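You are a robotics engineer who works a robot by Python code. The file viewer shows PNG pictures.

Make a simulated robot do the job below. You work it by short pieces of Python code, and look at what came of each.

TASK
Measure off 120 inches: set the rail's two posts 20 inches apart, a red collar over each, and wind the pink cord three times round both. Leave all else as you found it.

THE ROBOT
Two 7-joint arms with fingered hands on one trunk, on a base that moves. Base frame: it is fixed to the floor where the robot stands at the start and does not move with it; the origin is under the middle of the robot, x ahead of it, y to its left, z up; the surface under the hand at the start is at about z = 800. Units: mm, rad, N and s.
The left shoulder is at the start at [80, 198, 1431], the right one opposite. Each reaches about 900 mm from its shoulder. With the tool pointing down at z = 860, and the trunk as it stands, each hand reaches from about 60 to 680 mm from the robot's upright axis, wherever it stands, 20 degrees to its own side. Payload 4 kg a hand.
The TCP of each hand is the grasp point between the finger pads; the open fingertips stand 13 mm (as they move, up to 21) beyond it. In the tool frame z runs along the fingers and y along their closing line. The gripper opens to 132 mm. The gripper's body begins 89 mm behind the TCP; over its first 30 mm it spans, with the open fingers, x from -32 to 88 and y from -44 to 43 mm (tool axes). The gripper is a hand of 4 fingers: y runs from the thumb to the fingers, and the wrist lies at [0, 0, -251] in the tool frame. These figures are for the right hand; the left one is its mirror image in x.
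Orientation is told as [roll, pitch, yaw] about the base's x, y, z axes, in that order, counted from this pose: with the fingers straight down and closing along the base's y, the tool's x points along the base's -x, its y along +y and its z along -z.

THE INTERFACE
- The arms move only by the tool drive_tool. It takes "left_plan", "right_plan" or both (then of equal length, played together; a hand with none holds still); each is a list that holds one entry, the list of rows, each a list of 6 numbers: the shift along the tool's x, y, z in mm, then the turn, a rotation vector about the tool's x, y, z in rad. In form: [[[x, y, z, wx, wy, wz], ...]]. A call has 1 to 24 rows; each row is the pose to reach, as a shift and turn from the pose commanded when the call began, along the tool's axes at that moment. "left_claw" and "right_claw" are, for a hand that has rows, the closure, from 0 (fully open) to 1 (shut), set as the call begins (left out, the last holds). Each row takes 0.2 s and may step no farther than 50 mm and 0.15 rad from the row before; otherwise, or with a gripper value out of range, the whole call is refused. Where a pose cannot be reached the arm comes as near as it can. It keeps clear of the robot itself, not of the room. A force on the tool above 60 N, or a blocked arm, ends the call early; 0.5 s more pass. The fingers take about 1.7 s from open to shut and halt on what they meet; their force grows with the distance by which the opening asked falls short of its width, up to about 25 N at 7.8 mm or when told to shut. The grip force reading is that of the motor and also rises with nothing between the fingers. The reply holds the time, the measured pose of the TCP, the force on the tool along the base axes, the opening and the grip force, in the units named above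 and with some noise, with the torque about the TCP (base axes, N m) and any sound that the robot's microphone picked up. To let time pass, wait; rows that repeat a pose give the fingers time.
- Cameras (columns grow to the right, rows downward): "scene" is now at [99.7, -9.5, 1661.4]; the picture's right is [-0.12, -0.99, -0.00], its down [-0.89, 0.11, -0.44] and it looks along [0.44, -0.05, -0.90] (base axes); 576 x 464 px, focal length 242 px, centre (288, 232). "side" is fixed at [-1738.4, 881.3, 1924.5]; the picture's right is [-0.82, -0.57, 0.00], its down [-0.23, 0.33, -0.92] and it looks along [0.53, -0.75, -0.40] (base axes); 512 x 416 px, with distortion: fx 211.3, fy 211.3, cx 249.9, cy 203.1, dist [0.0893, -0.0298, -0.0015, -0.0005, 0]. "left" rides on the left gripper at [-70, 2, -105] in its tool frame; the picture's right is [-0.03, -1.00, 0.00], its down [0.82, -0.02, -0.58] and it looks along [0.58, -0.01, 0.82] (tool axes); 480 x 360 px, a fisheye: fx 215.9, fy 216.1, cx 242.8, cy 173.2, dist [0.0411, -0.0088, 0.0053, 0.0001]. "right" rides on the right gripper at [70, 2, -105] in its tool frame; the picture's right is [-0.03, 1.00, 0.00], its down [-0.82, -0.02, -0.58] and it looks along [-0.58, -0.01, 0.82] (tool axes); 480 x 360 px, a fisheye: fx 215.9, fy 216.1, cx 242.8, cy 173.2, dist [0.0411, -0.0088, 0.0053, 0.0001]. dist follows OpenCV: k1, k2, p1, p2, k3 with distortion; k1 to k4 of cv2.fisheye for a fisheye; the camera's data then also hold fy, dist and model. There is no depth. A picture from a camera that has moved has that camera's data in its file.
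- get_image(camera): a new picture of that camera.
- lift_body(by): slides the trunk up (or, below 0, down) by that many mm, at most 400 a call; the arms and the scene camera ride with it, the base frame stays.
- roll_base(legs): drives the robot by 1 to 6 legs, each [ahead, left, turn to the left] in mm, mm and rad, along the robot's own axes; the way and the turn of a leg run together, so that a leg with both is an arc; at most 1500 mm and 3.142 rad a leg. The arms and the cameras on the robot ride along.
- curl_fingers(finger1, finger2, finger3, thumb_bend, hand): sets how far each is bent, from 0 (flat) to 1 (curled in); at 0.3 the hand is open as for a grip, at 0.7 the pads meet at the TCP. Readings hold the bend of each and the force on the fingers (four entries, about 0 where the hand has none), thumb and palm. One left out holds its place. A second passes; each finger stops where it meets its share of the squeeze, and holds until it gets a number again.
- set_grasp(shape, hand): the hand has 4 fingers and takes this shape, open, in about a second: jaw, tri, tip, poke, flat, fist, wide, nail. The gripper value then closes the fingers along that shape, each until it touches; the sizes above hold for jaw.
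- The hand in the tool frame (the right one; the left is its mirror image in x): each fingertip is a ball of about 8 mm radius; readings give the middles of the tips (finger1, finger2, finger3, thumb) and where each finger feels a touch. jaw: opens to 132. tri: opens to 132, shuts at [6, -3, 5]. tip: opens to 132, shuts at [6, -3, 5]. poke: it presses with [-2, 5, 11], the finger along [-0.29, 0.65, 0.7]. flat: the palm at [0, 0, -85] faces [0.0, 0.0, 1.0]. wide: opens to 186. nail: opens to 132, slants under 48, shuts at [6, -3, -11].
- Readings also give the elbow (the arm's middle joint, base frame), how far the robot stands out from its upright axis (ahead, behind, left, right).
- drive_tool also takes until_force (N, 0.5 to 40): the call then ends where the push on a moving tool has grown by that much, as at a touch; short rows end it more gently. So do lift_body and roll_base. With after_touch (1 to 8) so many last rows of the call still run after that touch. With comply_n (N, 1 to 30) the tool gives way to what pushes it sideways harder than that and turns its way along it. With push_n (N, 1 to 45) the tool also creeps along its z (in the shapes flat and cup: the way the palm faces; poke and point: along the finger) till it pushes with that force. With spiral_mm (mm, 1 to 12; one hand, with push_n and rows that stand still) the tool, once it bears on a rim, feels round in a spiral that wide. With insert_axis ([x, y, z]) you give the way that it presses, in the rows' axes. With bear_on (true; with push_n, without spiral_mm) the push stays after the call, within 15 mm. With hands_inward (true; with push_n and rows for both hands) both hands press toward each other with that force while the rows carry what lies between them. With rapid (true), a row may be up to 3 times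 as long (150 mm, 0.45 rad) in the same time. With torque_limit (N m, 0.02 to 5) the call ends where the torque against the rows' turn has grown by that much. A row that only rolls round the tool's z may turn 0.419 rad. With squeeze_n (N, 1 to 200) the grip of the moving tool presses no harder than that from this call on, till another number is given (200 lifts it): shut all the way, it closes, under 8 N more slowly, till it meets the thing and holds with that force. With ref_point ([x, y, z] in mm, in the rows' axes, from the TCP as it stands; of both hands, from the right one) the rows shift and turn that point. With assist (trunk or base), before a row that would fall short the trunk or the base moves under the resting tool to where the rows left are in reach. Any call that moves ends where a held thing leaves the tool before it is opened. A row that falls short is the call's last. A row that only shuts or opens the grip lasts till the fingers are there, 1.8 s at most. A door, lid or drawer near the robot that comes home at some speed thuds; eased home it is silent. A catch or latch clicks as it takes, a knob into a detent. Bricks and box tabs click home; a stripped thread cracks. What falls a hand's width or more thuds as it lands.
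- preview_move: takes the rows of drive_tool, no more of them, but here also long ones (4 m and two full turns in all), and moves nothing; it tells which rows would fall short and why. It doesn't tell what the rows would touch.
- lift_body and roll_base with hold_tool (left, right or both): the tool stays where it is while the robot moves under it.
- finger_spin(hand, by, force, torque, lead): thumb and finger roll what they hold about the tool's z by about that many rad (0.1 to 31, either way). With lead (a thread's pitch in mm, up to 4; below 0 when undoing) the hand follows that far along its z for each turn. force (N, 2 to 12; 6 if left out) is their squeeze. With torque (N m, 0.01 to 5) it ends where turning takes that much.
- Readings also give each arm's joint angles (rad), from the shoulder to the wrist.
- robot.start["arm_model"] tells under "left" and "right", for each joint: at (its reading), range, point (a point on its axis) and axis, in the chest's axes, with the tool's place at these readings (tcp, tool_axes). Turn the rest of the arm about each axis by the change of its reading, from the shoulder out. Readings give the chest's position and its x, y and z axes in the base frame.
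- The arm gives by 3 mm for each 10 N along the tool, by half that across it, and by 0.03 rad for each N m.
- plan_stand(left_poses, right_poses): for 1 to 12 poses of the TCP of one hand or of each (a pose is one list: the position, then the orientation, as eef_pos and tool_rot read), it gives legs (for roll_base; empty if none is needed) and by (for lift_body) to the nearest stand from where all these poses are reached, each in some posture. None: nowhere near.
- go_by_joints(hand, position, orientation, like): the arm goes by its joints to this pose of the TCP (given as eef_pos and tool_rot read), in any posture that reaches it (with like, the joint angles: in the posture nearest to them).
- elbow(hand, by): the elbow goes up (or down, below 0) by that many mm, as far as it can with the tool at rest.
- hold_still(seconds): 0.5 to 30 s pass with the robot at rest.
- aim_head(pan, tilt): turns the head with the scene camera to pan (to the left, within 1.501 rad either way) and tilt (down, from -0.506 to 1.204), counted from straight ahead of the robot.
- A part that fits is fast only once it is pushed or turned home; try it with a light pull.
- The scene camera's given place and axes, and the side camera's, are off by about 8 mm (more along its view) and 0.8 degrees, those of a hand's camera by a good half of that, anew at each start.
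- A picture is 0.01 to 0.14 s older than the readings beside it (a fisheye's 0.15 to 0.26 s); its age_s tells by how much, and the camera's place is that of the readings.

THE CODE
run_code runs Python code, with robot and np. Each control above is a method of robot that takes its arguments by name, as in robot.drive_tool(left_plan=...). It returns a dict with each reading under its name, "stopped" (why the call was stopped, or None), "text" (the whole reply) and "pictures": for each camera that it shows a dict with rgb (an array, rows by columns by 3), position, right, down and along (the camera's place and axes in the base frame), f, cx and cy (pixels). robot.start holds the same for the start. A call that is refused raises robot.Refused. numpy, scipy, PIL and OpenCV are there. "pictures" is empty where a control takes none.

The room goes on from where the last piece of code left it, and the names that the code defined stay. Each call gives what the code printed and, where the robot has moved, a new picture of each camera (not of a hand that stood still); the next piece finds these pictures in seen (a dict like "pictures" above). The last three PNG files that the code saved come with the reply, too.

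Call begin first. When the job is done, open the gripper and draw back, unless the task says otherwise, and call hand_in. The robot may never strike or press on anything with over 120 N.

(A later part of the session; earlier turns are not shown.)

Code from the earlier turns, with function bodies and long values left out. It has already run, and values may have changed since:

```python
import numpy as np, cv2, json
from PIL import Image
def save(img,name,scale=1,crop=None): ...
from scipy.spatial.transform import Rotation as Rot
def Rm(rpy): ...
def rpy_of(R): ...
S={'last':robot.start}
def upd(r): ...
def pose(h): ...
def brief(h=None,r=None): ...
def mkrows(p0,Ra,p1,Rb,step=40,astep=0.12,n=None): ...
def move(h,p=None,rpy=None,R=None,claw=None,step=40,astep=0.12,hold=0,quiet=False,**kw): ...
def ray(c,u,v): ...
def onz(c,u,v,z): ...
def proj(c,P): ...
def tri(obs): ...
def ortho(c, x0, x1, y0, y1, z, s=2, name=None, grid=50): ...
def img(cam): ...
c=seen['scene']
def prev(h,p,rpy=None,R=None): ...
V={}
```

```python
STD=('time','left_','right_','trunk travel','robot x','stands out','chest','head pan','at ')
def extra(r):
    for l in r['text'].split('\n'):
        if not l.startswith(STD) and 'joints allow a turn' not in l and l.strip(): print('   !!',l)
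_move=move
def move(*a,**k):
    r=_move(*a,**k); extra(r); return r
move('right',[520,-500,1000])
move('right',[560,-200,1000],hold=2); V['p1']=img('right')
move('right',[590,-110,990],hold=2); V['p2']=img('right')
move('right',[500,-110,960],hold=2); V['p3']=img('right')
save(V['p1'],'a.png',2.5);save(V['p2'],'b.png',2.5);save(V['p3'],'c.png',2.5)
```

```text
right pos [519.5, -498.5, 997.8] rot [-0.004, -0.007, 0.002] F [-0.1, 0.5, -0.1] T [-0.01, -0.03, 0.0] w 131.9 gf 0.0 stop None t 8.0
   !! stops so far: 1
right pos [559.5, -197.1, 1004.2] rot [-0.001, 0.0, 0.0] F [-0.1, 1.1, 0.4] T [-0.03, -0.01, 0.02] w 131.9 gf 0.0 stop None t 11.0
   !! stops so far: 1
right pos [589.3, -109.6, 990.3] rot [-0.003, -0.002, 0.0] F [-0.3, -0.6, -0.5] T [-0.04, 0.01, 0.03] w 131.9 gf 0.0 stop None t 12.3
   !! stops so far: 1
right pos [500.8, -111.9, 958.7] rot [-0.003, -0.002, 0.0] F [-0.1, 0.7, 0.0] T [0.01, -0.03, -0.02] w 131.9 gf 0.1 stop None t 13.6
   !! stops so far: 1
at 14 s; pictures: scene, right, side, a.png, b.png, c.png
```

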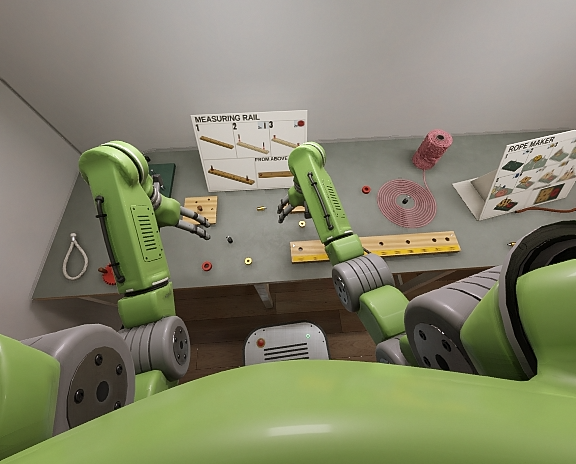

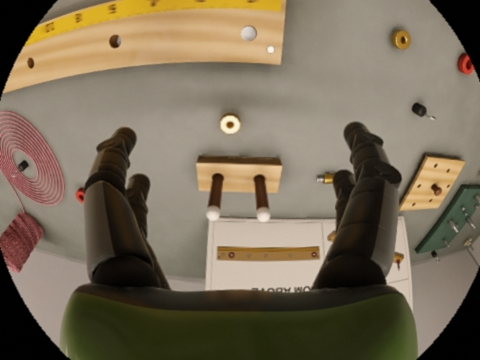

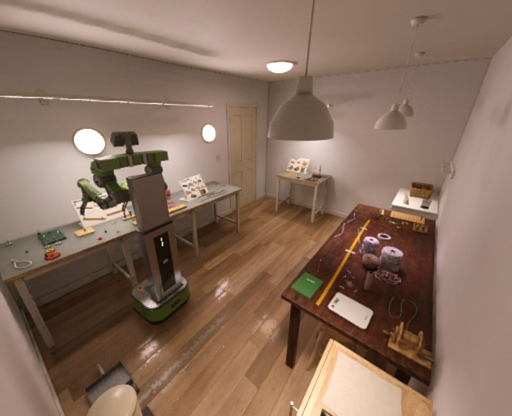

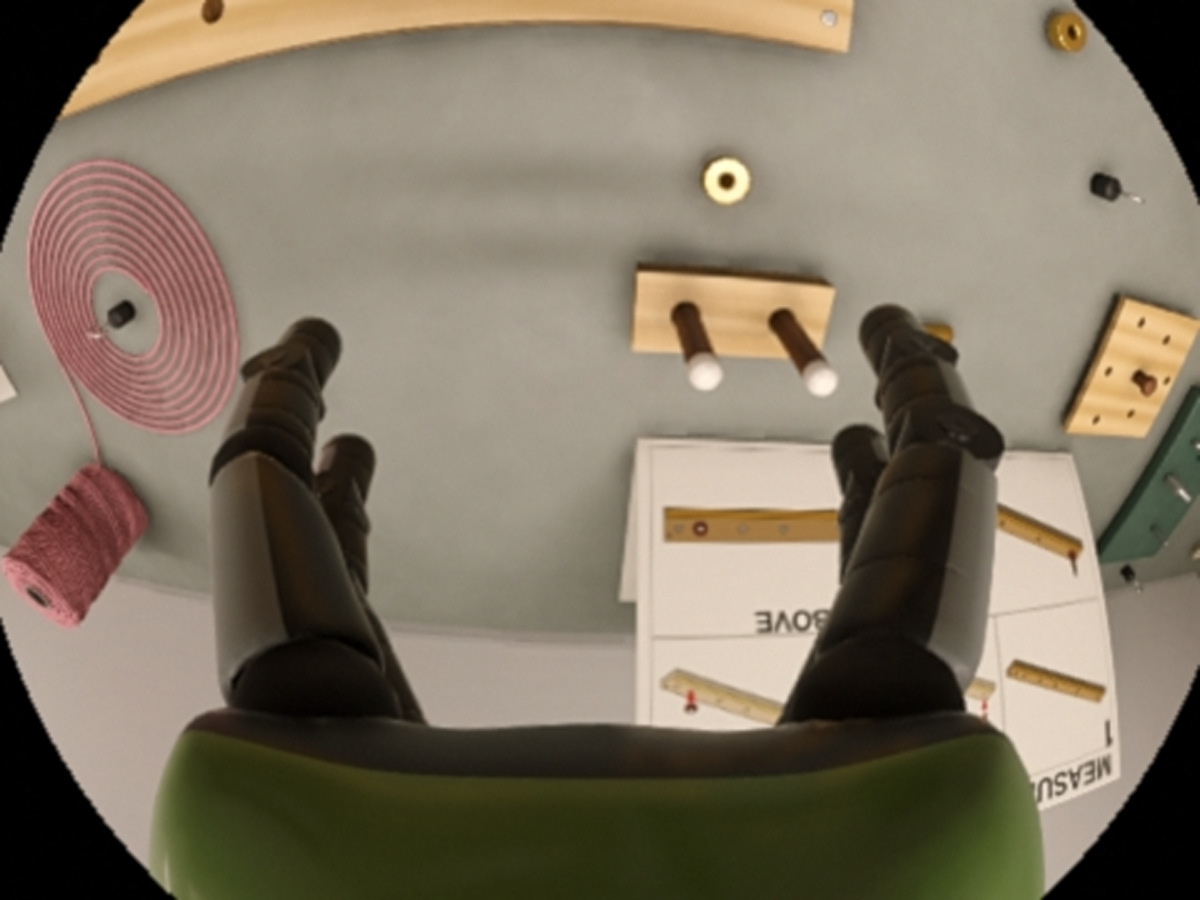

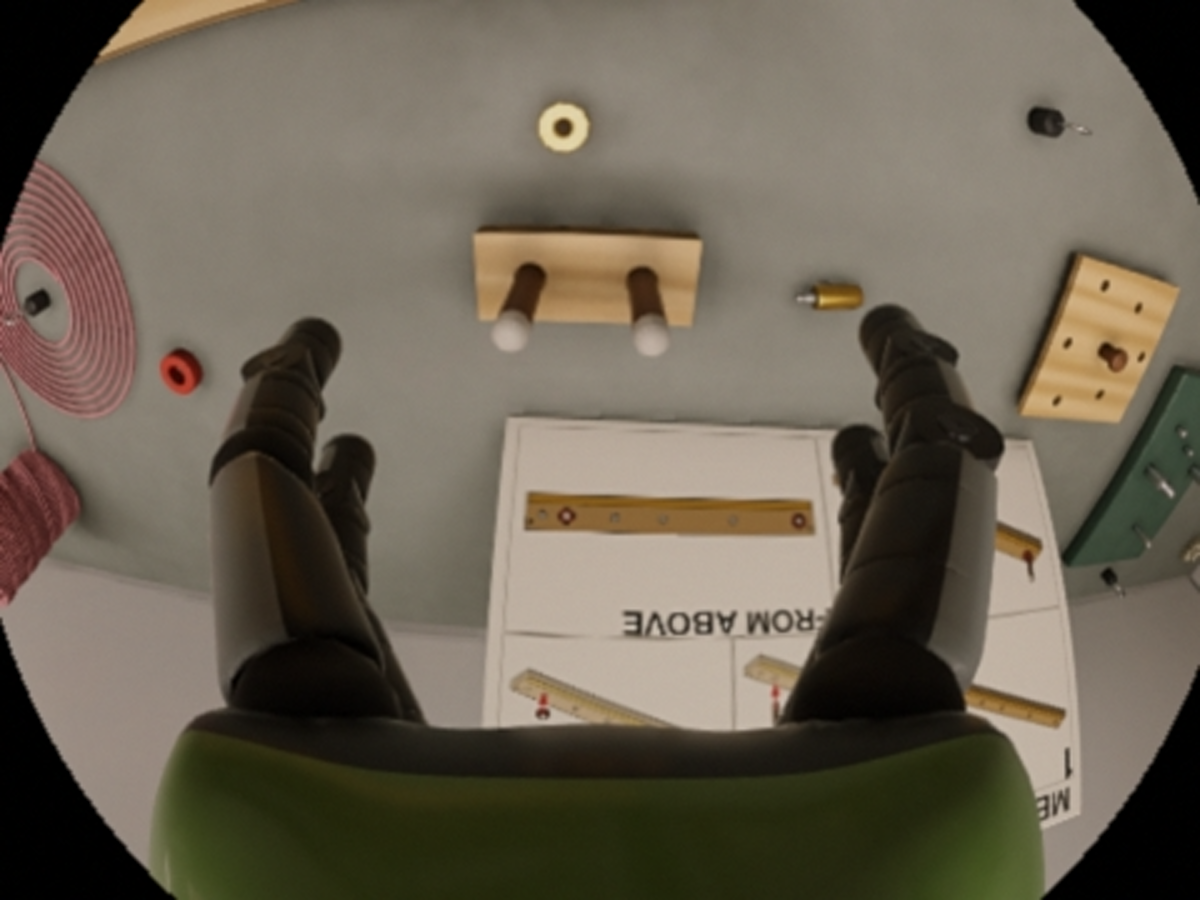

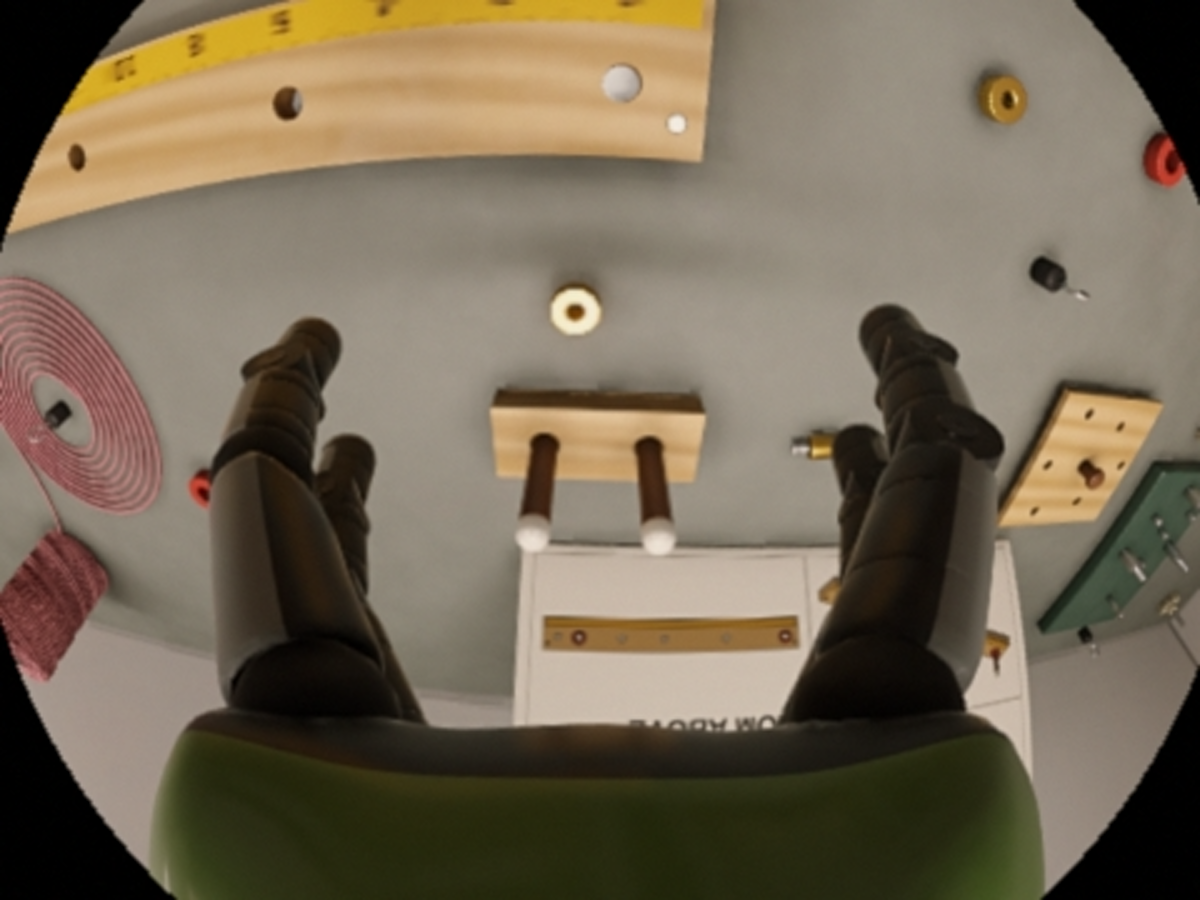

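```python
STD=STD+('stops so far',)
print(S['last']['right_joint angles'])
move('right',[530,-130,980],rpy=[0,0,1.2],hold=3); V['p4']=img('right'); print(S['last']['right_joint angles'])
move('right',[530,-110,980],rpy=[0,0,0],hold=1)
move('right',[530,-90,980],rpy=[0,0,-1.2],hold=3); V['p5']=img('right'); print(S['last']['right_joint angles'])
move('right',[470,-110,980],rpy=[0,0.35,0],hold=3); V['p6']=img('right'); print(S['last']['right_joint angles'])
save(V['p4'],'a.png',2.5);save(V['p5'],'b.png',2.5);save(V['p6'],'c.png',2.5)
```

```text
[-0.199, -0.204, 1.094, 0.878, 0.775, -2.199, -0.597]
right pos [528.4, -130.2, 978.1] rot [-0.001, -0.002, 1.197] F [-0.5, 0.1, 0.2] T [-0.02, 0.02, 0.0] w 131.9 gf 0.0 stop None t 16.5
[-0.147, -0.035, 0.934, 0.939, 0.859, -2.32, -1.766]
right pos [531.2, -109.5, 983.0] rot [-0.003, 0.001, 0.006] F [-0.6, -0.5, -0.3] T [0.01, -0.01, -0.01] w 131.9 gf 0.1 stop None t 19.2
right pos [529.9, -90.9, 979.1] rot [-0.001, 0.002, -1.198] F [-0.6, 0.3, 0.3] T [0.0, 0.01, -0.01] w 131.9 gf 0.1 stop None t 22.8
[-0.232, -0.093, 1.25, 0.548, 0.723, -2.105, 0.578]
right pos [468.4, -109.5, 980.9] rot [0.004, 0.345, 0.0] F [0.6, 0.1, -1.0] T [-0.02, 0.05, -0.02] w 131.9 gf 0.1 stop None t 25.6
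[-0.183, 0.012, 1.211, 0.408, 1.126, -2.59, -0.316]
at 26 s; pictures: scene, right, side, a.png, b.png, c.png
```

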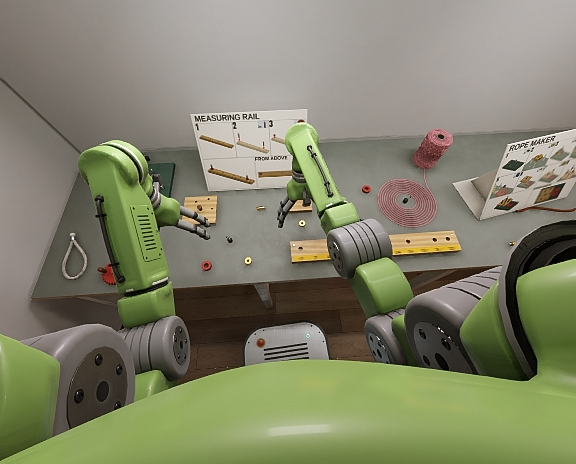

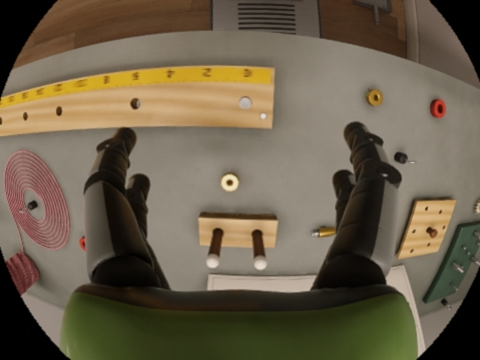

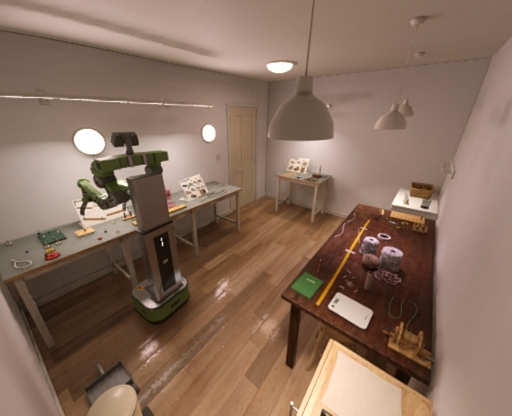

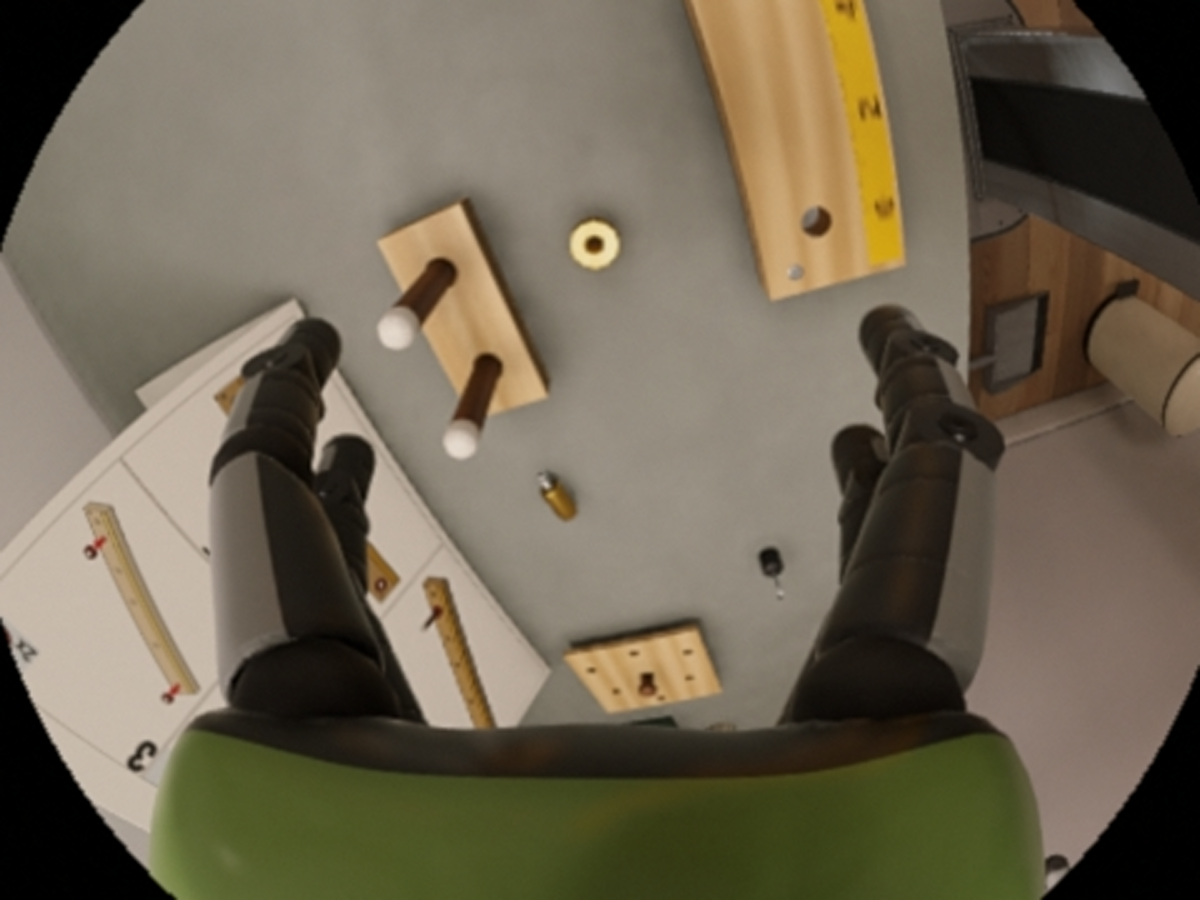

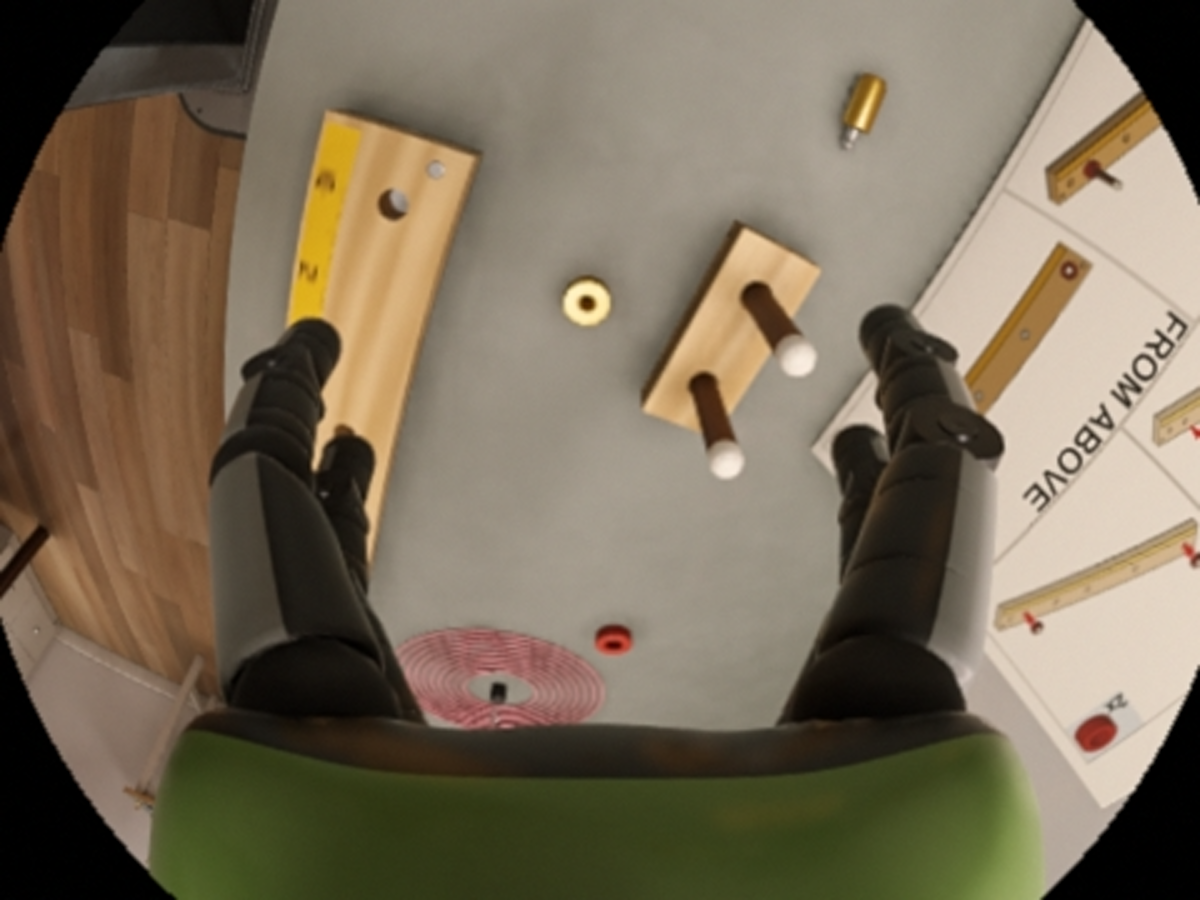

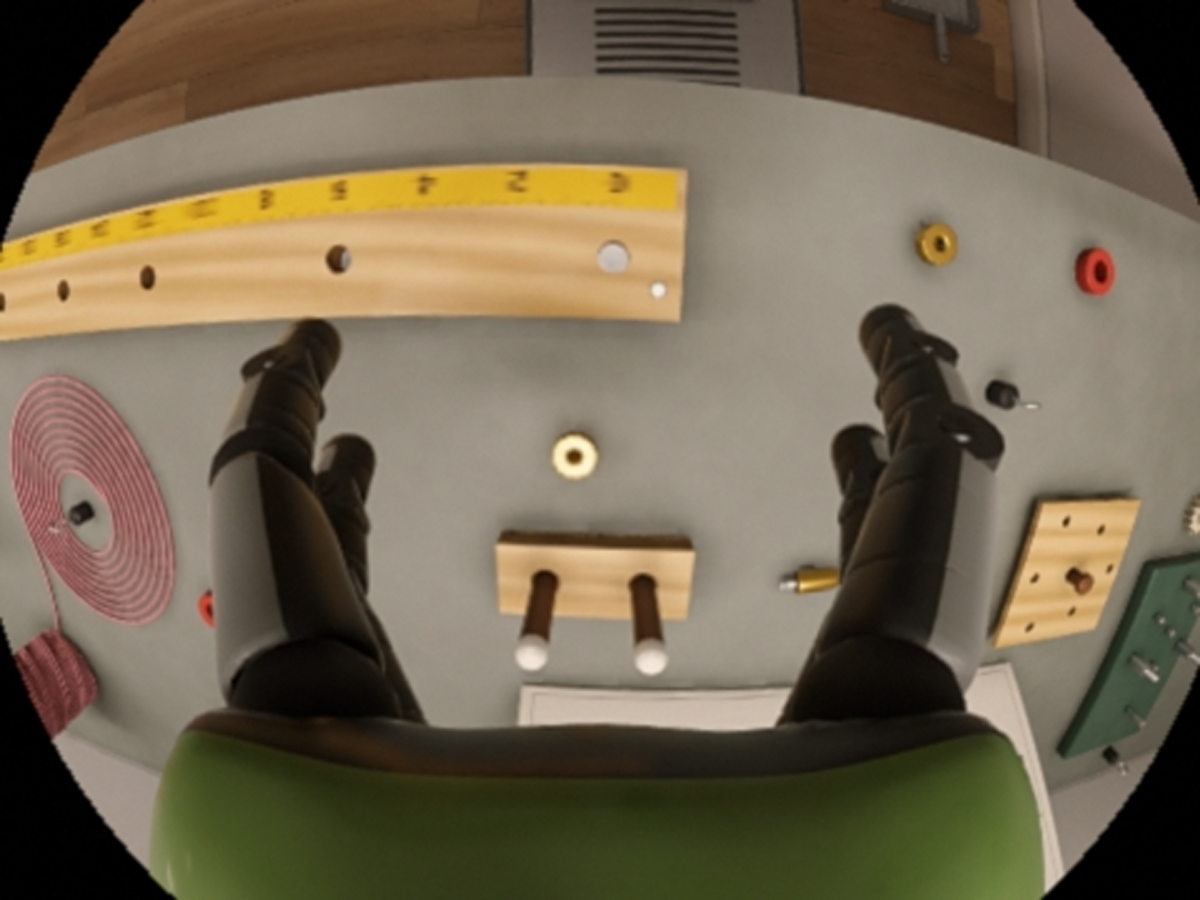

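```python
from scipy.optimize import least_squares
OBS={'p1':dict(nut=(726,180),bA=(705,372),bB=(820,379),screw=(828,18),nut2=(1069,31),s1=(637,268),s2=(835,286),s3=(632,350),h6=(212,10)),
'p2':dict(nut=(563,127),bA=(511,331),bB=(651,337),s1=(474,233),s2=(702,239),s3=(479,320),s4=(692,325)),
'p3':dict(nut=(576,311),bA=(532,535),bB=(658,538),screw=(677,123),h0=(621,82),h6=(287,103),h12=(77,157),nut2=(1006,99),s1=(490,407),s2=(706,412),s3=(495,476),s4=(697,482),r1=(702,161)),
'p4':dict(nut=(594,244),bA=(398,328),bB=(461,440),screw=(795,272),h0=(816,220),r1=(772,300),r2=(905,264),s3=(377,242),s1=(463,203),s2=(547,398)),
'p5':dict(nut=(587,302),bA=(726,459),bB=(796,356),screw=(436,169),h0=(393,204),r1=(478,154),r2=(327,111),s2=(742,226),s4=(821,268),s1=(643,408)),
'p6':dict(nut=(575,456),bA=(531,654),bB=(651,659),screw=(658,290),h0=(613,257),h6=(339,259),h12=(147,278),nut2=(939,244),r1=(680,321),r2=(686,170),s1=(496,544),s2=(695,550),s3=(499,613),s4=(688,619))}
def px(U,s=2.5,crop=(0,0)): return ((U[0]+.5)/s-.5+crop[0],(U[1]+.5)/s-.5+crop[1])
def adj(c,p):
    M=np.stack([c['right'],c['down'],c['along']],1)
    d=dict(c); d['position']=np.array(c['position'])+M@p[:3]
    M2=M@Rot.from_rotvec(p[3:6]).as_matrix()
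    d['right'],d['down'],d['along']=M2[:,0],M2[:,1],M2[:,2]; return d
def bundle(OBS,V,sc=2.5,sig=(0.4,0.0015),known=()):
    names=sorted({n for o in OBS.values() for n in o}); views=list(OBS)
    P0=np.array([tri([(V[v],*px(OBS[v][n],sc)) for v in views if n in OBS[v]])[0] for n in names])
    def res(x):
        he=x[:6]; P=x[6:6+3*len(names)].reshape(-1,3); pv=x[6+3*len(names):].reshape(-1,6)
        out=[he[:3]/4,he[3:]/0.008,(pv[:,:3]/sig[0]).ravel(),(pv[:,3:]/sig[1]).ravel()]
        for i,v in enumerate(views):
            c=adj(adj(V[v],he),pv[i])
            for n,U in OBS[v].items(): out.append((proj(c,P[names.index(n)])-px(U,sc))/0.4)
        return np.concatenate(out)
    s=least_squares(res,np.r_[np.zeros(6),P0.ravel(),np.zeros(6*len(views))],loss='soft_l1')
    cov=np.linalg.inv(s.jac.T@s.jac); sd=np.sqrt(np.diag(cov))
    print('he',s.x[:3],s.x[3:6]*1000,'sd',sd[:3],sd[3:6]*1000,'rms',np.sqrt(np.mean(s.fun**2)))
    P=dict(zip(names,s.x[6:6+3*len(names)].reshape(-1,3)))
    for i,n in enumerate(names): print(n,P[n],sd[6+3*i:9+3*i])
    print(s.x[6+3*len(names):].reshape(-1,6)*[1,1,1,1000,1000,1000])
    return s.x[:6],P
HE={}
HE['right'],PT=bundle(OBS,V)
print(np.linalg.norm(PT['h0']-PT['h6']),np.linalg.norm(PT['h0']-PT['h12']))
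```

```text
he [ 0.73  2.06 -3.11] [3.99 9.09 1.23] sd [1.2  1.62 1.85] [3.41 4.06 3.68] rms 9.343013808452957
bA [ 612.44 -149.87  891.55] [0.76 0.7  2.96]
bB [616.67 -90.78 891.41] [0.76 0.68 2.96]
h0 [ 424.35 -104.66  825.09] [1.04 0.74 3.51]
h12 [ 406.03 -406.53  824.74] [ 2.13 12.36 11.05]
h6 [ 300.81 -927.41 -328.12] [ 1328.71  7806.97 13403.62]
nut [ 534.88 -128.82  812.4 ] [0.57 0.59 3.49]
nut2 [408.9   91.33 813.29] [1.62 3.95 5.91]
r1 [458.66 -69.6  822.87] [0.87 0.75 3.61]
r2 [379.68 -66.19 826.52] [1.45 0.94 3.56]
s1 [ 585.99 -177.86  819.97] [0.91 0.78 3.5 ]
s2 [592.98 -59.02 820.57] [0.83 0.74 3.55]
s3 [ 635.62 -181.06  820.87] [1.28 0.88 3.74]
s4 [642.12 -61.6  821.62] [1.41 0.86 3.8 ]
screw [442.08 -81.5  825.75] [0.92 0.73 3.44]
[[-0.46 -0.05  0.05 -1.14  0.08 -0.1 ]
 [ 0.13 -0.09 -0.22  0.84  0.41  0.36]
 [ 0.48  0.33  0.19 -0.55  1.11  0.07]
 [-0.03 -0.3   0.05  1.98 -0.06 -0.29]
 [-0.29 -0.06  0.12  0.16 -0.8  -0.5 ]
 [ 0.15  0.23 -0.27 -0.57 -0.41  0.52]]
1421.9931289706808 302.4174948969057
at 26 s; pictures: none, as the robot has not moved
```

```python
OBS['p1']['h12']=OBS['p1'].pop('h6')
HE['right'],PT=bundle(OBS,V)
print(np.linalg.norm(PT['h0']-PT['h6']),np.linalg.norm(PT['h0']-PT['h12']))
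def cal(c,h='right'): return adj(c,HE[h])
c=cal(V['p6']); p,R=pose('right')
im=cv2.resize(V['p6']['rgb'],None,fx=2.5,fy=2.5,interpolation=cv2.INTER_CUBIC)
for t in S['last']['right_fingertips']:
    P=p+R@np.array(t)
    for cc,col in ((c,(0,255,0)),(V['p6'],(255,0,0))):
        uv=(proj(cc,P)+.5)*2.5-.5; rr=8/np.linalg.norm(P-cc['position'])*216*2.5
        cv2.circle(im,tuple(int(round(a)) for a in uv),int(rr),col,1)
Image.fromarray(im).save('a.png')
```

```text
he [ 0.61  2.01 -2.97] [3.92 9.45 1.47] sd [1.17 1.57 1.84] [3.31 3.91 3.51] rms 0.6407612113731578
bA [ 612.4  -149.88  891.52] [0.73 0.68 2.87]
bB [616.64 -90.81 891.38] [0.73 0.67 2.88]
h0 [ 424.45 -104.65  825.16] [1.   0.72 3.4 ]
h12 [ 406.11 -406.88  824.01] [1.53 2.79 3.9 ]
h6 [ 416.32 -247.87  837.97] [ 1.4   6.46 11.62]
nut [ 534.88 -128.8   812.45] [0.56 0.59 3.37]
nut2 [408.94  91.48 813.1 ] [1.57 3.89 5.77]
r1 [458.72 -69.62 822.93] [0.85 0.73 3.5 ]
r2 [379.79 -66.19 826.59] [1.39 0.91 3.45]
s1 [ 585.99 -177.82  819.96] [0.89 0.75 3.39]
s2 [592.96 -59.03 820.58] [0.81 0.73 3.45]
s3 [ 635.57 -181.03  820.81] [1.24 0.84 3.61]
s4 [642.   -61.62 821.83] [1.39 0.84 3.72]
screw [442.14 -81.51 825.84] [0.88 0.71 3.31]
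[[-0.25  0.07  0.05 -0.35 -0.69 -0.04]
 [ 0.14 -0.1  -0.23  0.91  0.43  0.37]
 [ 0.44  0.16  0.2  -1.39  1.54 -0.13]
 [-0.03 -0.3   0.06  1.93 -0.07 -0.25]
 [-0.28 -0.05  0.11  0.18 -0.79 -0.53]
 [ 0.05  0.22 -0.26 -0.73  0.13  0.66]]
144.02211856571333 302.7858826378414
at 26 s; pictures: a.png
```

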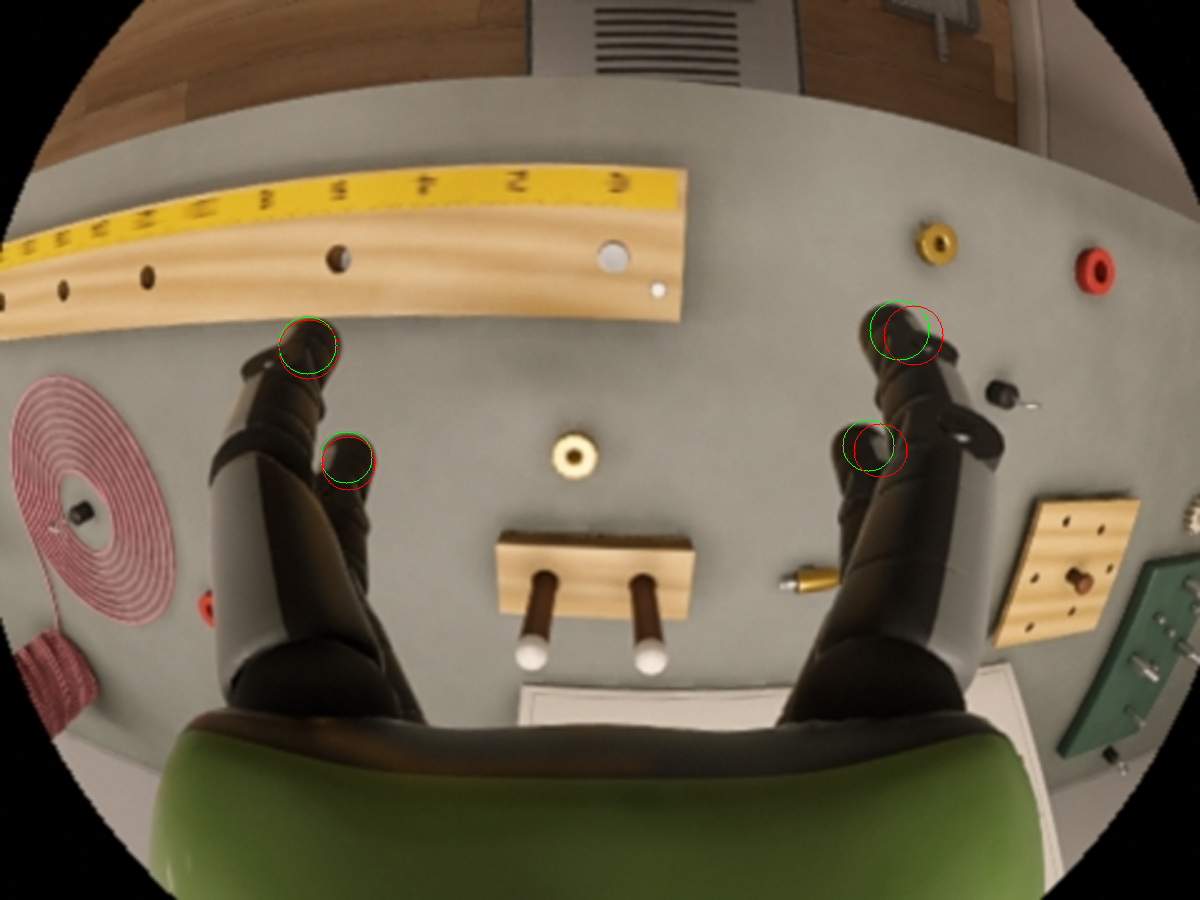

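```python
def bundle(OBS,V,sc=2.5,sig=(0.4,0.0015),fixed=(),dists=()):
    names=sorted({n for o in OBS.values() for n in o}); views=list(OBS)
    P0=np.array([tri([(V[v],*px(OBS[v][n],sc)) for v in views if n in OBS[v]])[0] for n in names])
    def res(x):
        he=x[:6]; P=x[6:6+3*len(names)].reshape(-1,3); pv=x[6+3*len(names):].reshape(-1,6)
        out=[he[:3]/4,he[3:]/0.008,(pv[:,:3]/sig[0]).ravel(),(pv[:,3:]/sig[1]).ravel()]
        for i,v in enumerate(views):
            c=adj(adj(V[v],he),pv[i])
            for n,U in OBS[v].items(): out.append((proj(c,P[names.index(n)])-px(U,sc))/0.4)
        for cc,Q,U in fixed: out.append((proj(adj(cc,he),Q)-px(U,sc))/1.0)
        for a,b,d in dists: out.append([(np.linalg.norm(P[names.index(a)]-P[names.index(b)])-d)/0.3])
        return np.concatenate(out)
    s=least_squares(res,np.r_[np.zeros(6),P0.ravel(),np.zeros(6*len(views))],loss='soft_l1')
    cov=np.linalg.inv(s.jac.T@s.jac); sd=np.sqrt(np.diag(cov))
    print('he',s.x[:3],s.x[3:6]*1000,'sd',sd[:3],sd[3:6]*1000,'rms',np.sqrt(np.mean(s.fun**2)))
    P=dict(zip(names,s.x[6:6+3*len(names)].reshape(-1,3)))
    for i,n in enumerate(names): print(n,P[n],sd[6+3*i:9+3*i])
    for cc,Q,U in fixed: print('tip res',proj(adj(cc,s.x[:6]),Q)-px(U,sc))
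    return s.x[:6],P
fx=[(V['p6'],p+R@np.array(t),U) for t,U in zip([[18,74,5],[-18,74,5],[-18,-74,5],[18,-74,5]],[(887,333),(858,451),(348,460),(313,345)])]
HE['right'],PT=bundle(OBS,V,fixed=fx,dists=[('h0','h6',152.4),('h0','h12',304.8)])
a=ortho(cal(V['p3']),380,470,-150,-60,PT['h0'][2],s=8,grid=10)
Image.fromarray(a).save('a.png')
save(V['p3'],'b.png',10,(190,150,290,230))
b=ortho(cal(V['coil1']),620,700,-470,-390,812,s=8,grid=10,name='c.png')
```

```text
he [ 1.73  1.65 -5.06] [2.3  7.33 0.11] sd [0.98 0.6  0.96] [3.06 3.68 2.97] rms 0.7200750978733712
bA [ 612.55 -149.58  891.78] [0.78 0.56 1.45]
bB [616.75 -90.06 891.64] [0.75 0.56 1.38]
h0 [ 423.27 -104.18  824.87] [0.8  0.61 1.9 ]
h12 [ 404.83 -408.41  824.42] [1.22 0.7  1.6 ]
h6 [ 414.06 -256.29  824.11] [0.9  0.69 1.65]
nut [ 534.47 -128.51  812.29] [0.58 0.5  1.88]
nut2 [407.53  94.39 810.68] [1.28 3.79 4.87]
r1 [457.8  -68.91 822.61] [0.7  0.64 2.16]
r2 [378.26 -65.48 826.17] [1.1  0.79 1.94]
s1 [ 585.92 -177.84  819.95] [0.9  0.64 2.04]
s2 [592.92 -58.27 820.38] [0.83 0.64 2.1 ]
s3 [ 635.8  -181.07  820.99] [1.22 0.74 2.47]
s4 [642.17 -60.87 821.83] [1.37 0.74 2.58]
screw [441.11 -80.89 825.5 ] [0.7  0.62 1.74]
tip res [ 2.68 -0.  ]
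tip res [ 1.86 -1.26]
tip res [ 0.01 -0.9 ]
tip res [-0.71  0.3 ]
at 26 s; pictures: a.png, b.png, c.png
```

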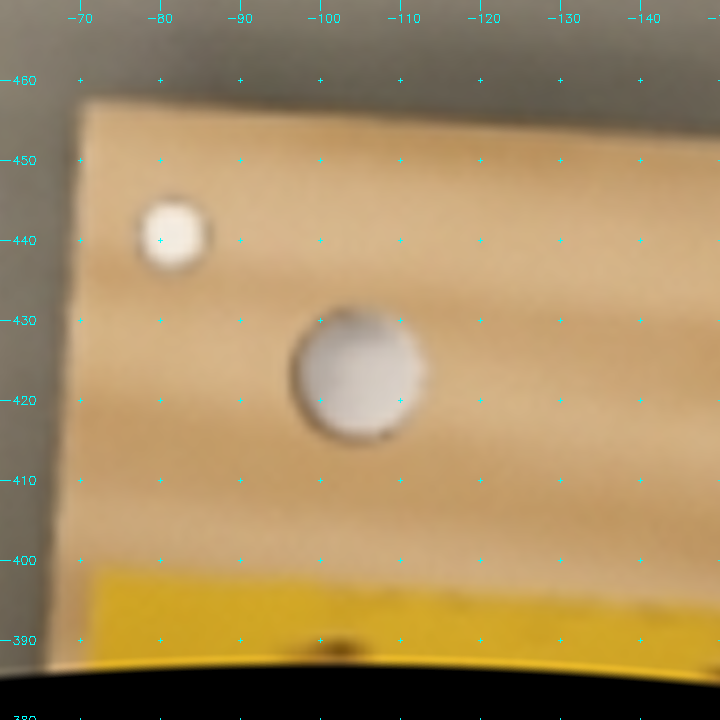

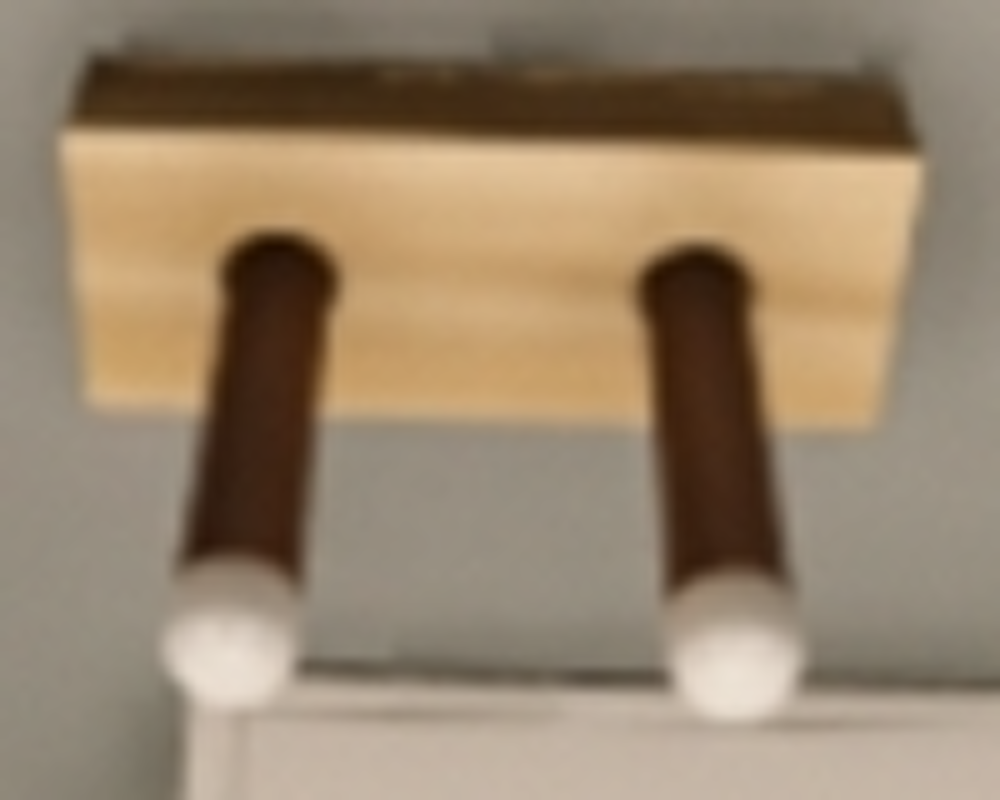

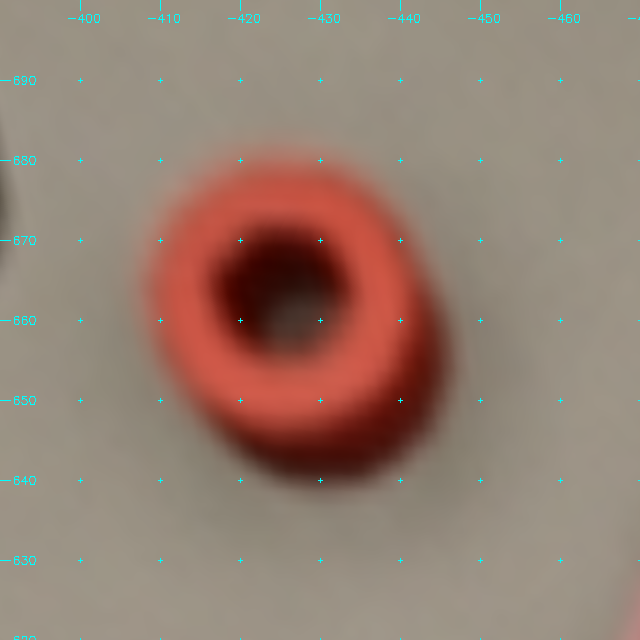

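```python
move('right',[500,-200,980],rpy=[0,0,0])
def claw(h,v,n=1,**kw):
    r=upd(robot.drive_tool(**{h+'_plan':[[[0]*6]*n],h+'_claw':v},**kw)); extra(r); return r
ims=[]
for sh in ['tri','tip']:
    r=upd(robot.set_grasp(shape=sh,hand='right')); print(sh,r['right_fingertips'],r['right_grip_width'])
    for v in [0.5,0.75,0.89,1.0]:
        r=claw('right',v,2); print(v,r['right_fingertips'],r['right_grip_width'],r['right_bend'])
        if v in(0.75,0.89): ims.append(img('right')['rgb'])
save(np.vstack([np.hstack(ims[:2]),np.hstack(ims[2:])]),'a.png',1.5)
```

```text
right pos [501.4, -200.9, 979.0] rot [0.001, -0.002, 0.0] F [0.3, 0.0, -0.5] T [-0.03, 0.01, 0.0] w 131.9 gf 0.1 stop None t 26.8
tri [[18.3, 73.4, 4.7], [-17.9, 74.4, 6.1], [-18.0, -74.6, 5.3], [17.9, -74.7, 4.8]] 131.9
0.5 [[18.2, 41.5, 5.4], [-18.5, 41.2, 4.3], [-17.6, -41.5, 5.5], [18.2, -40.6, 5.0]] 66.4 [0.5, 0.5, 0.5, 0.5]
0.75 [[18.2, 23.4, 4.2], [-18.5, 22.5, 4.5], [-17.8, -22.9, 4.4], [17.4, -23.9, 4.9]] 32.4 [0.61, 0.61, 0.61, 0.6]
0.89 [[18.7, 12.6, 5.1], [-17.7, 13.0, 4.8], [-18.1, -13.1, 4.0], [18.5, -15.2, 4.7]] 12.6 [0.67, 0.67, 0.67, 0.66]
1.0 [[18.2, 4.6, 4.1], [-18.1, 4.7, 4.3], [-17.9, -5.0, 4.3], [17.4, -4.6, 4.4]] 0.1 [0.71, 0.72, 0.72, 0.7]
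tip [[17.4, 65.5, 8.0], [-18.3, 65.9, 7.3], [-18.3, -66.1, 8.6], [18.2, -68.9, 6.3]] 120.9
0.5 [[17.8, 41.5, 4.7], [-17.7, 39.9, 4.8], [-17.7, -39.5, 5.1], [17.8, -42.2, 5.3]] 65.3 [0.5, 0.5, 0.5, 0.5]
0.75 [[18.5, 23.5, 5.9], [-18.6, 23.5, 5.8], [-17.5, -24.1, 5.0], [17.3, -24.4, 5.2]] 32.1 [0.6, 0.6, 0.6, 0.6]
0.89 [[17.8, 14.8, 6.2], [-17.9, 15.0, 5.1], [-17.4, -14.7, 5.6], [17.5, -15.6, 4.8]] 13.8 [0.66, 0.66, 0.66, 0.65]
1.0 [[18.2, 4.3, 5.9], [-18.3, 5.0, 5.3], [-17.7, -4.5, 5.1], [18.0, -5.5, 3.7]] 0.2 [0.72, 0.71, 0.71, 0.7]
at 41 s; pictures: scene, right, side, a.png
```

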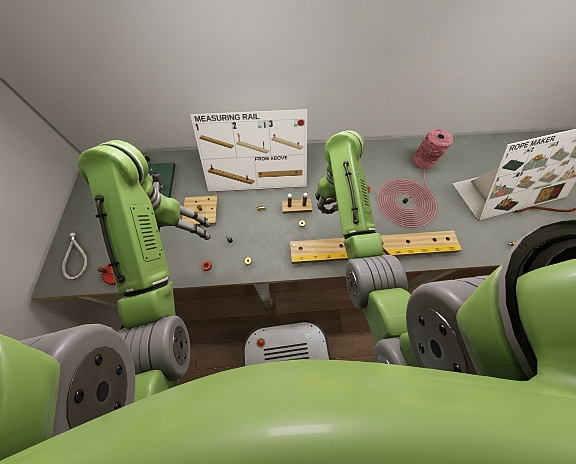

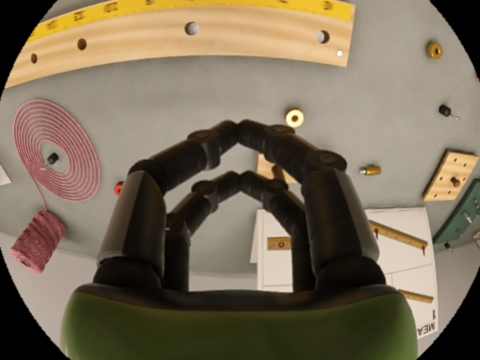

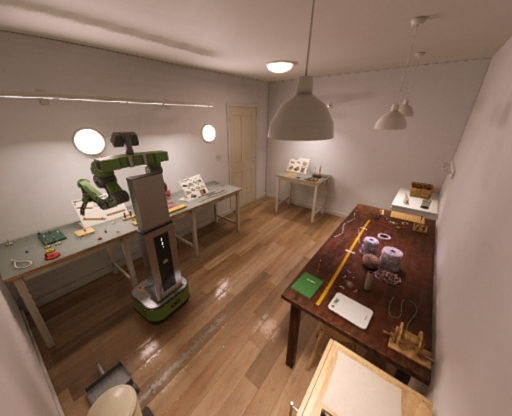

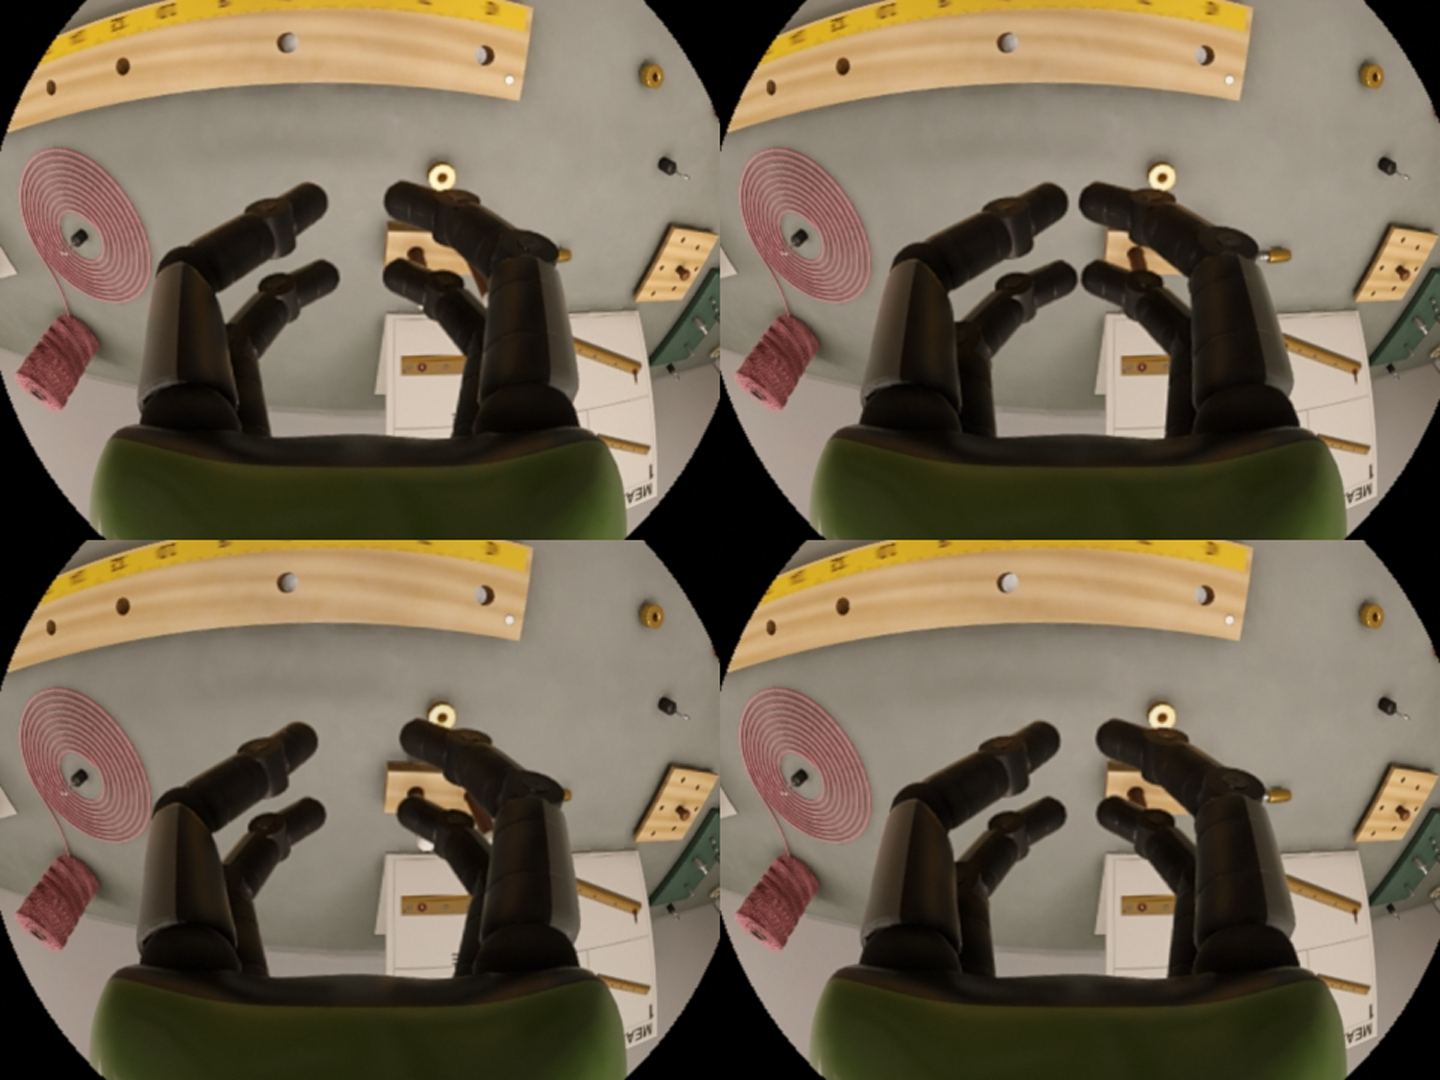

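```python
r=upd(robot.set_grasp(shape='jaw',hand='right'))
move('right',[540,-150,1030])
r=upd(robot.lift_body(by=-60)); brief()
YAW=np.pi/2
def tcp_for(P,R,off=(18,0,5)): return np.array(P,float)-R@np.array(off,float)
Rg=Rm([0,0,YAW])
move('right',tcp_for([616.7,-90.1,935],Rg),R=Rg,claw=0.7,hold=4)
print(S['last']['right_joint angles'],S['last']['right_elbow'])
def mark(c,pts,name,s=3,crop=None):
    im=np.asarray(c['rgb']).astype(np.uint8); crop=crop or (0,0,im.shape[1],im.shape[0])
    im=cv2.resize(im[crop[1]:crop[3],crop[0]:crop[2]],None,fx=s,fy=s,interpolation=cv2.INTER_CUBIC)
    for P in pts:
        uv=(proj(c,P)-crop[:2]+.5)*s-.5
        cv2.drawMarker(im,tuple(int(round(a)) for a in uv),(0,255,0),cv2.MARKER_CROSS,9,1)
    Image.fromarray(im).save(name)
V['g1']=img('right'); mark(cal(V['g1']),[PT['bA'],PT['bB'],[616.7,-90.1,820.5],[612.5,-149.6,820.5]],'a.png',6,(150,20,330,200))
```

```text
right pos [539.8, -148.9, 1030.0] rot [-0.004, 0.002, -0.002] F [0.4, 0.2, -0.3] T [0.01, 0.0, -0.01] w 131.8 gf 0.0 stop None t 43.4
left pos [406.3, 237.0, 1031.0] rot [0.0, 0.001, 0.0] F [-0.3, 0.3, 0.1] T [-0.01, -0.05, 0.0] w 131.8 gf 0.1 stop None t 44.7
right pos [539.8, -149.5, 971.3] rot [-0.003, 0.002, -0.002] F [-0.3, -1.1, 0.3] T [0.0, 0.01, 0.01] w 131.8 gf 0.1 stop None t 44.7
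right pos [615.9, -72.4, 940.3] rot [0.001, -0.003, 1.569] F [0.3, 0.7, 0.2] T [0.03, -0.02, 0.01] w 39.8 gf 0.1 stop None t 48.4
[-0.229, 0.483, 0.557, 0.735, 0.791, -2.218, -2.124] [313.7, -142.5, 1169.2]
at 48 s; pictures: scene, right, left, side, a.png
```

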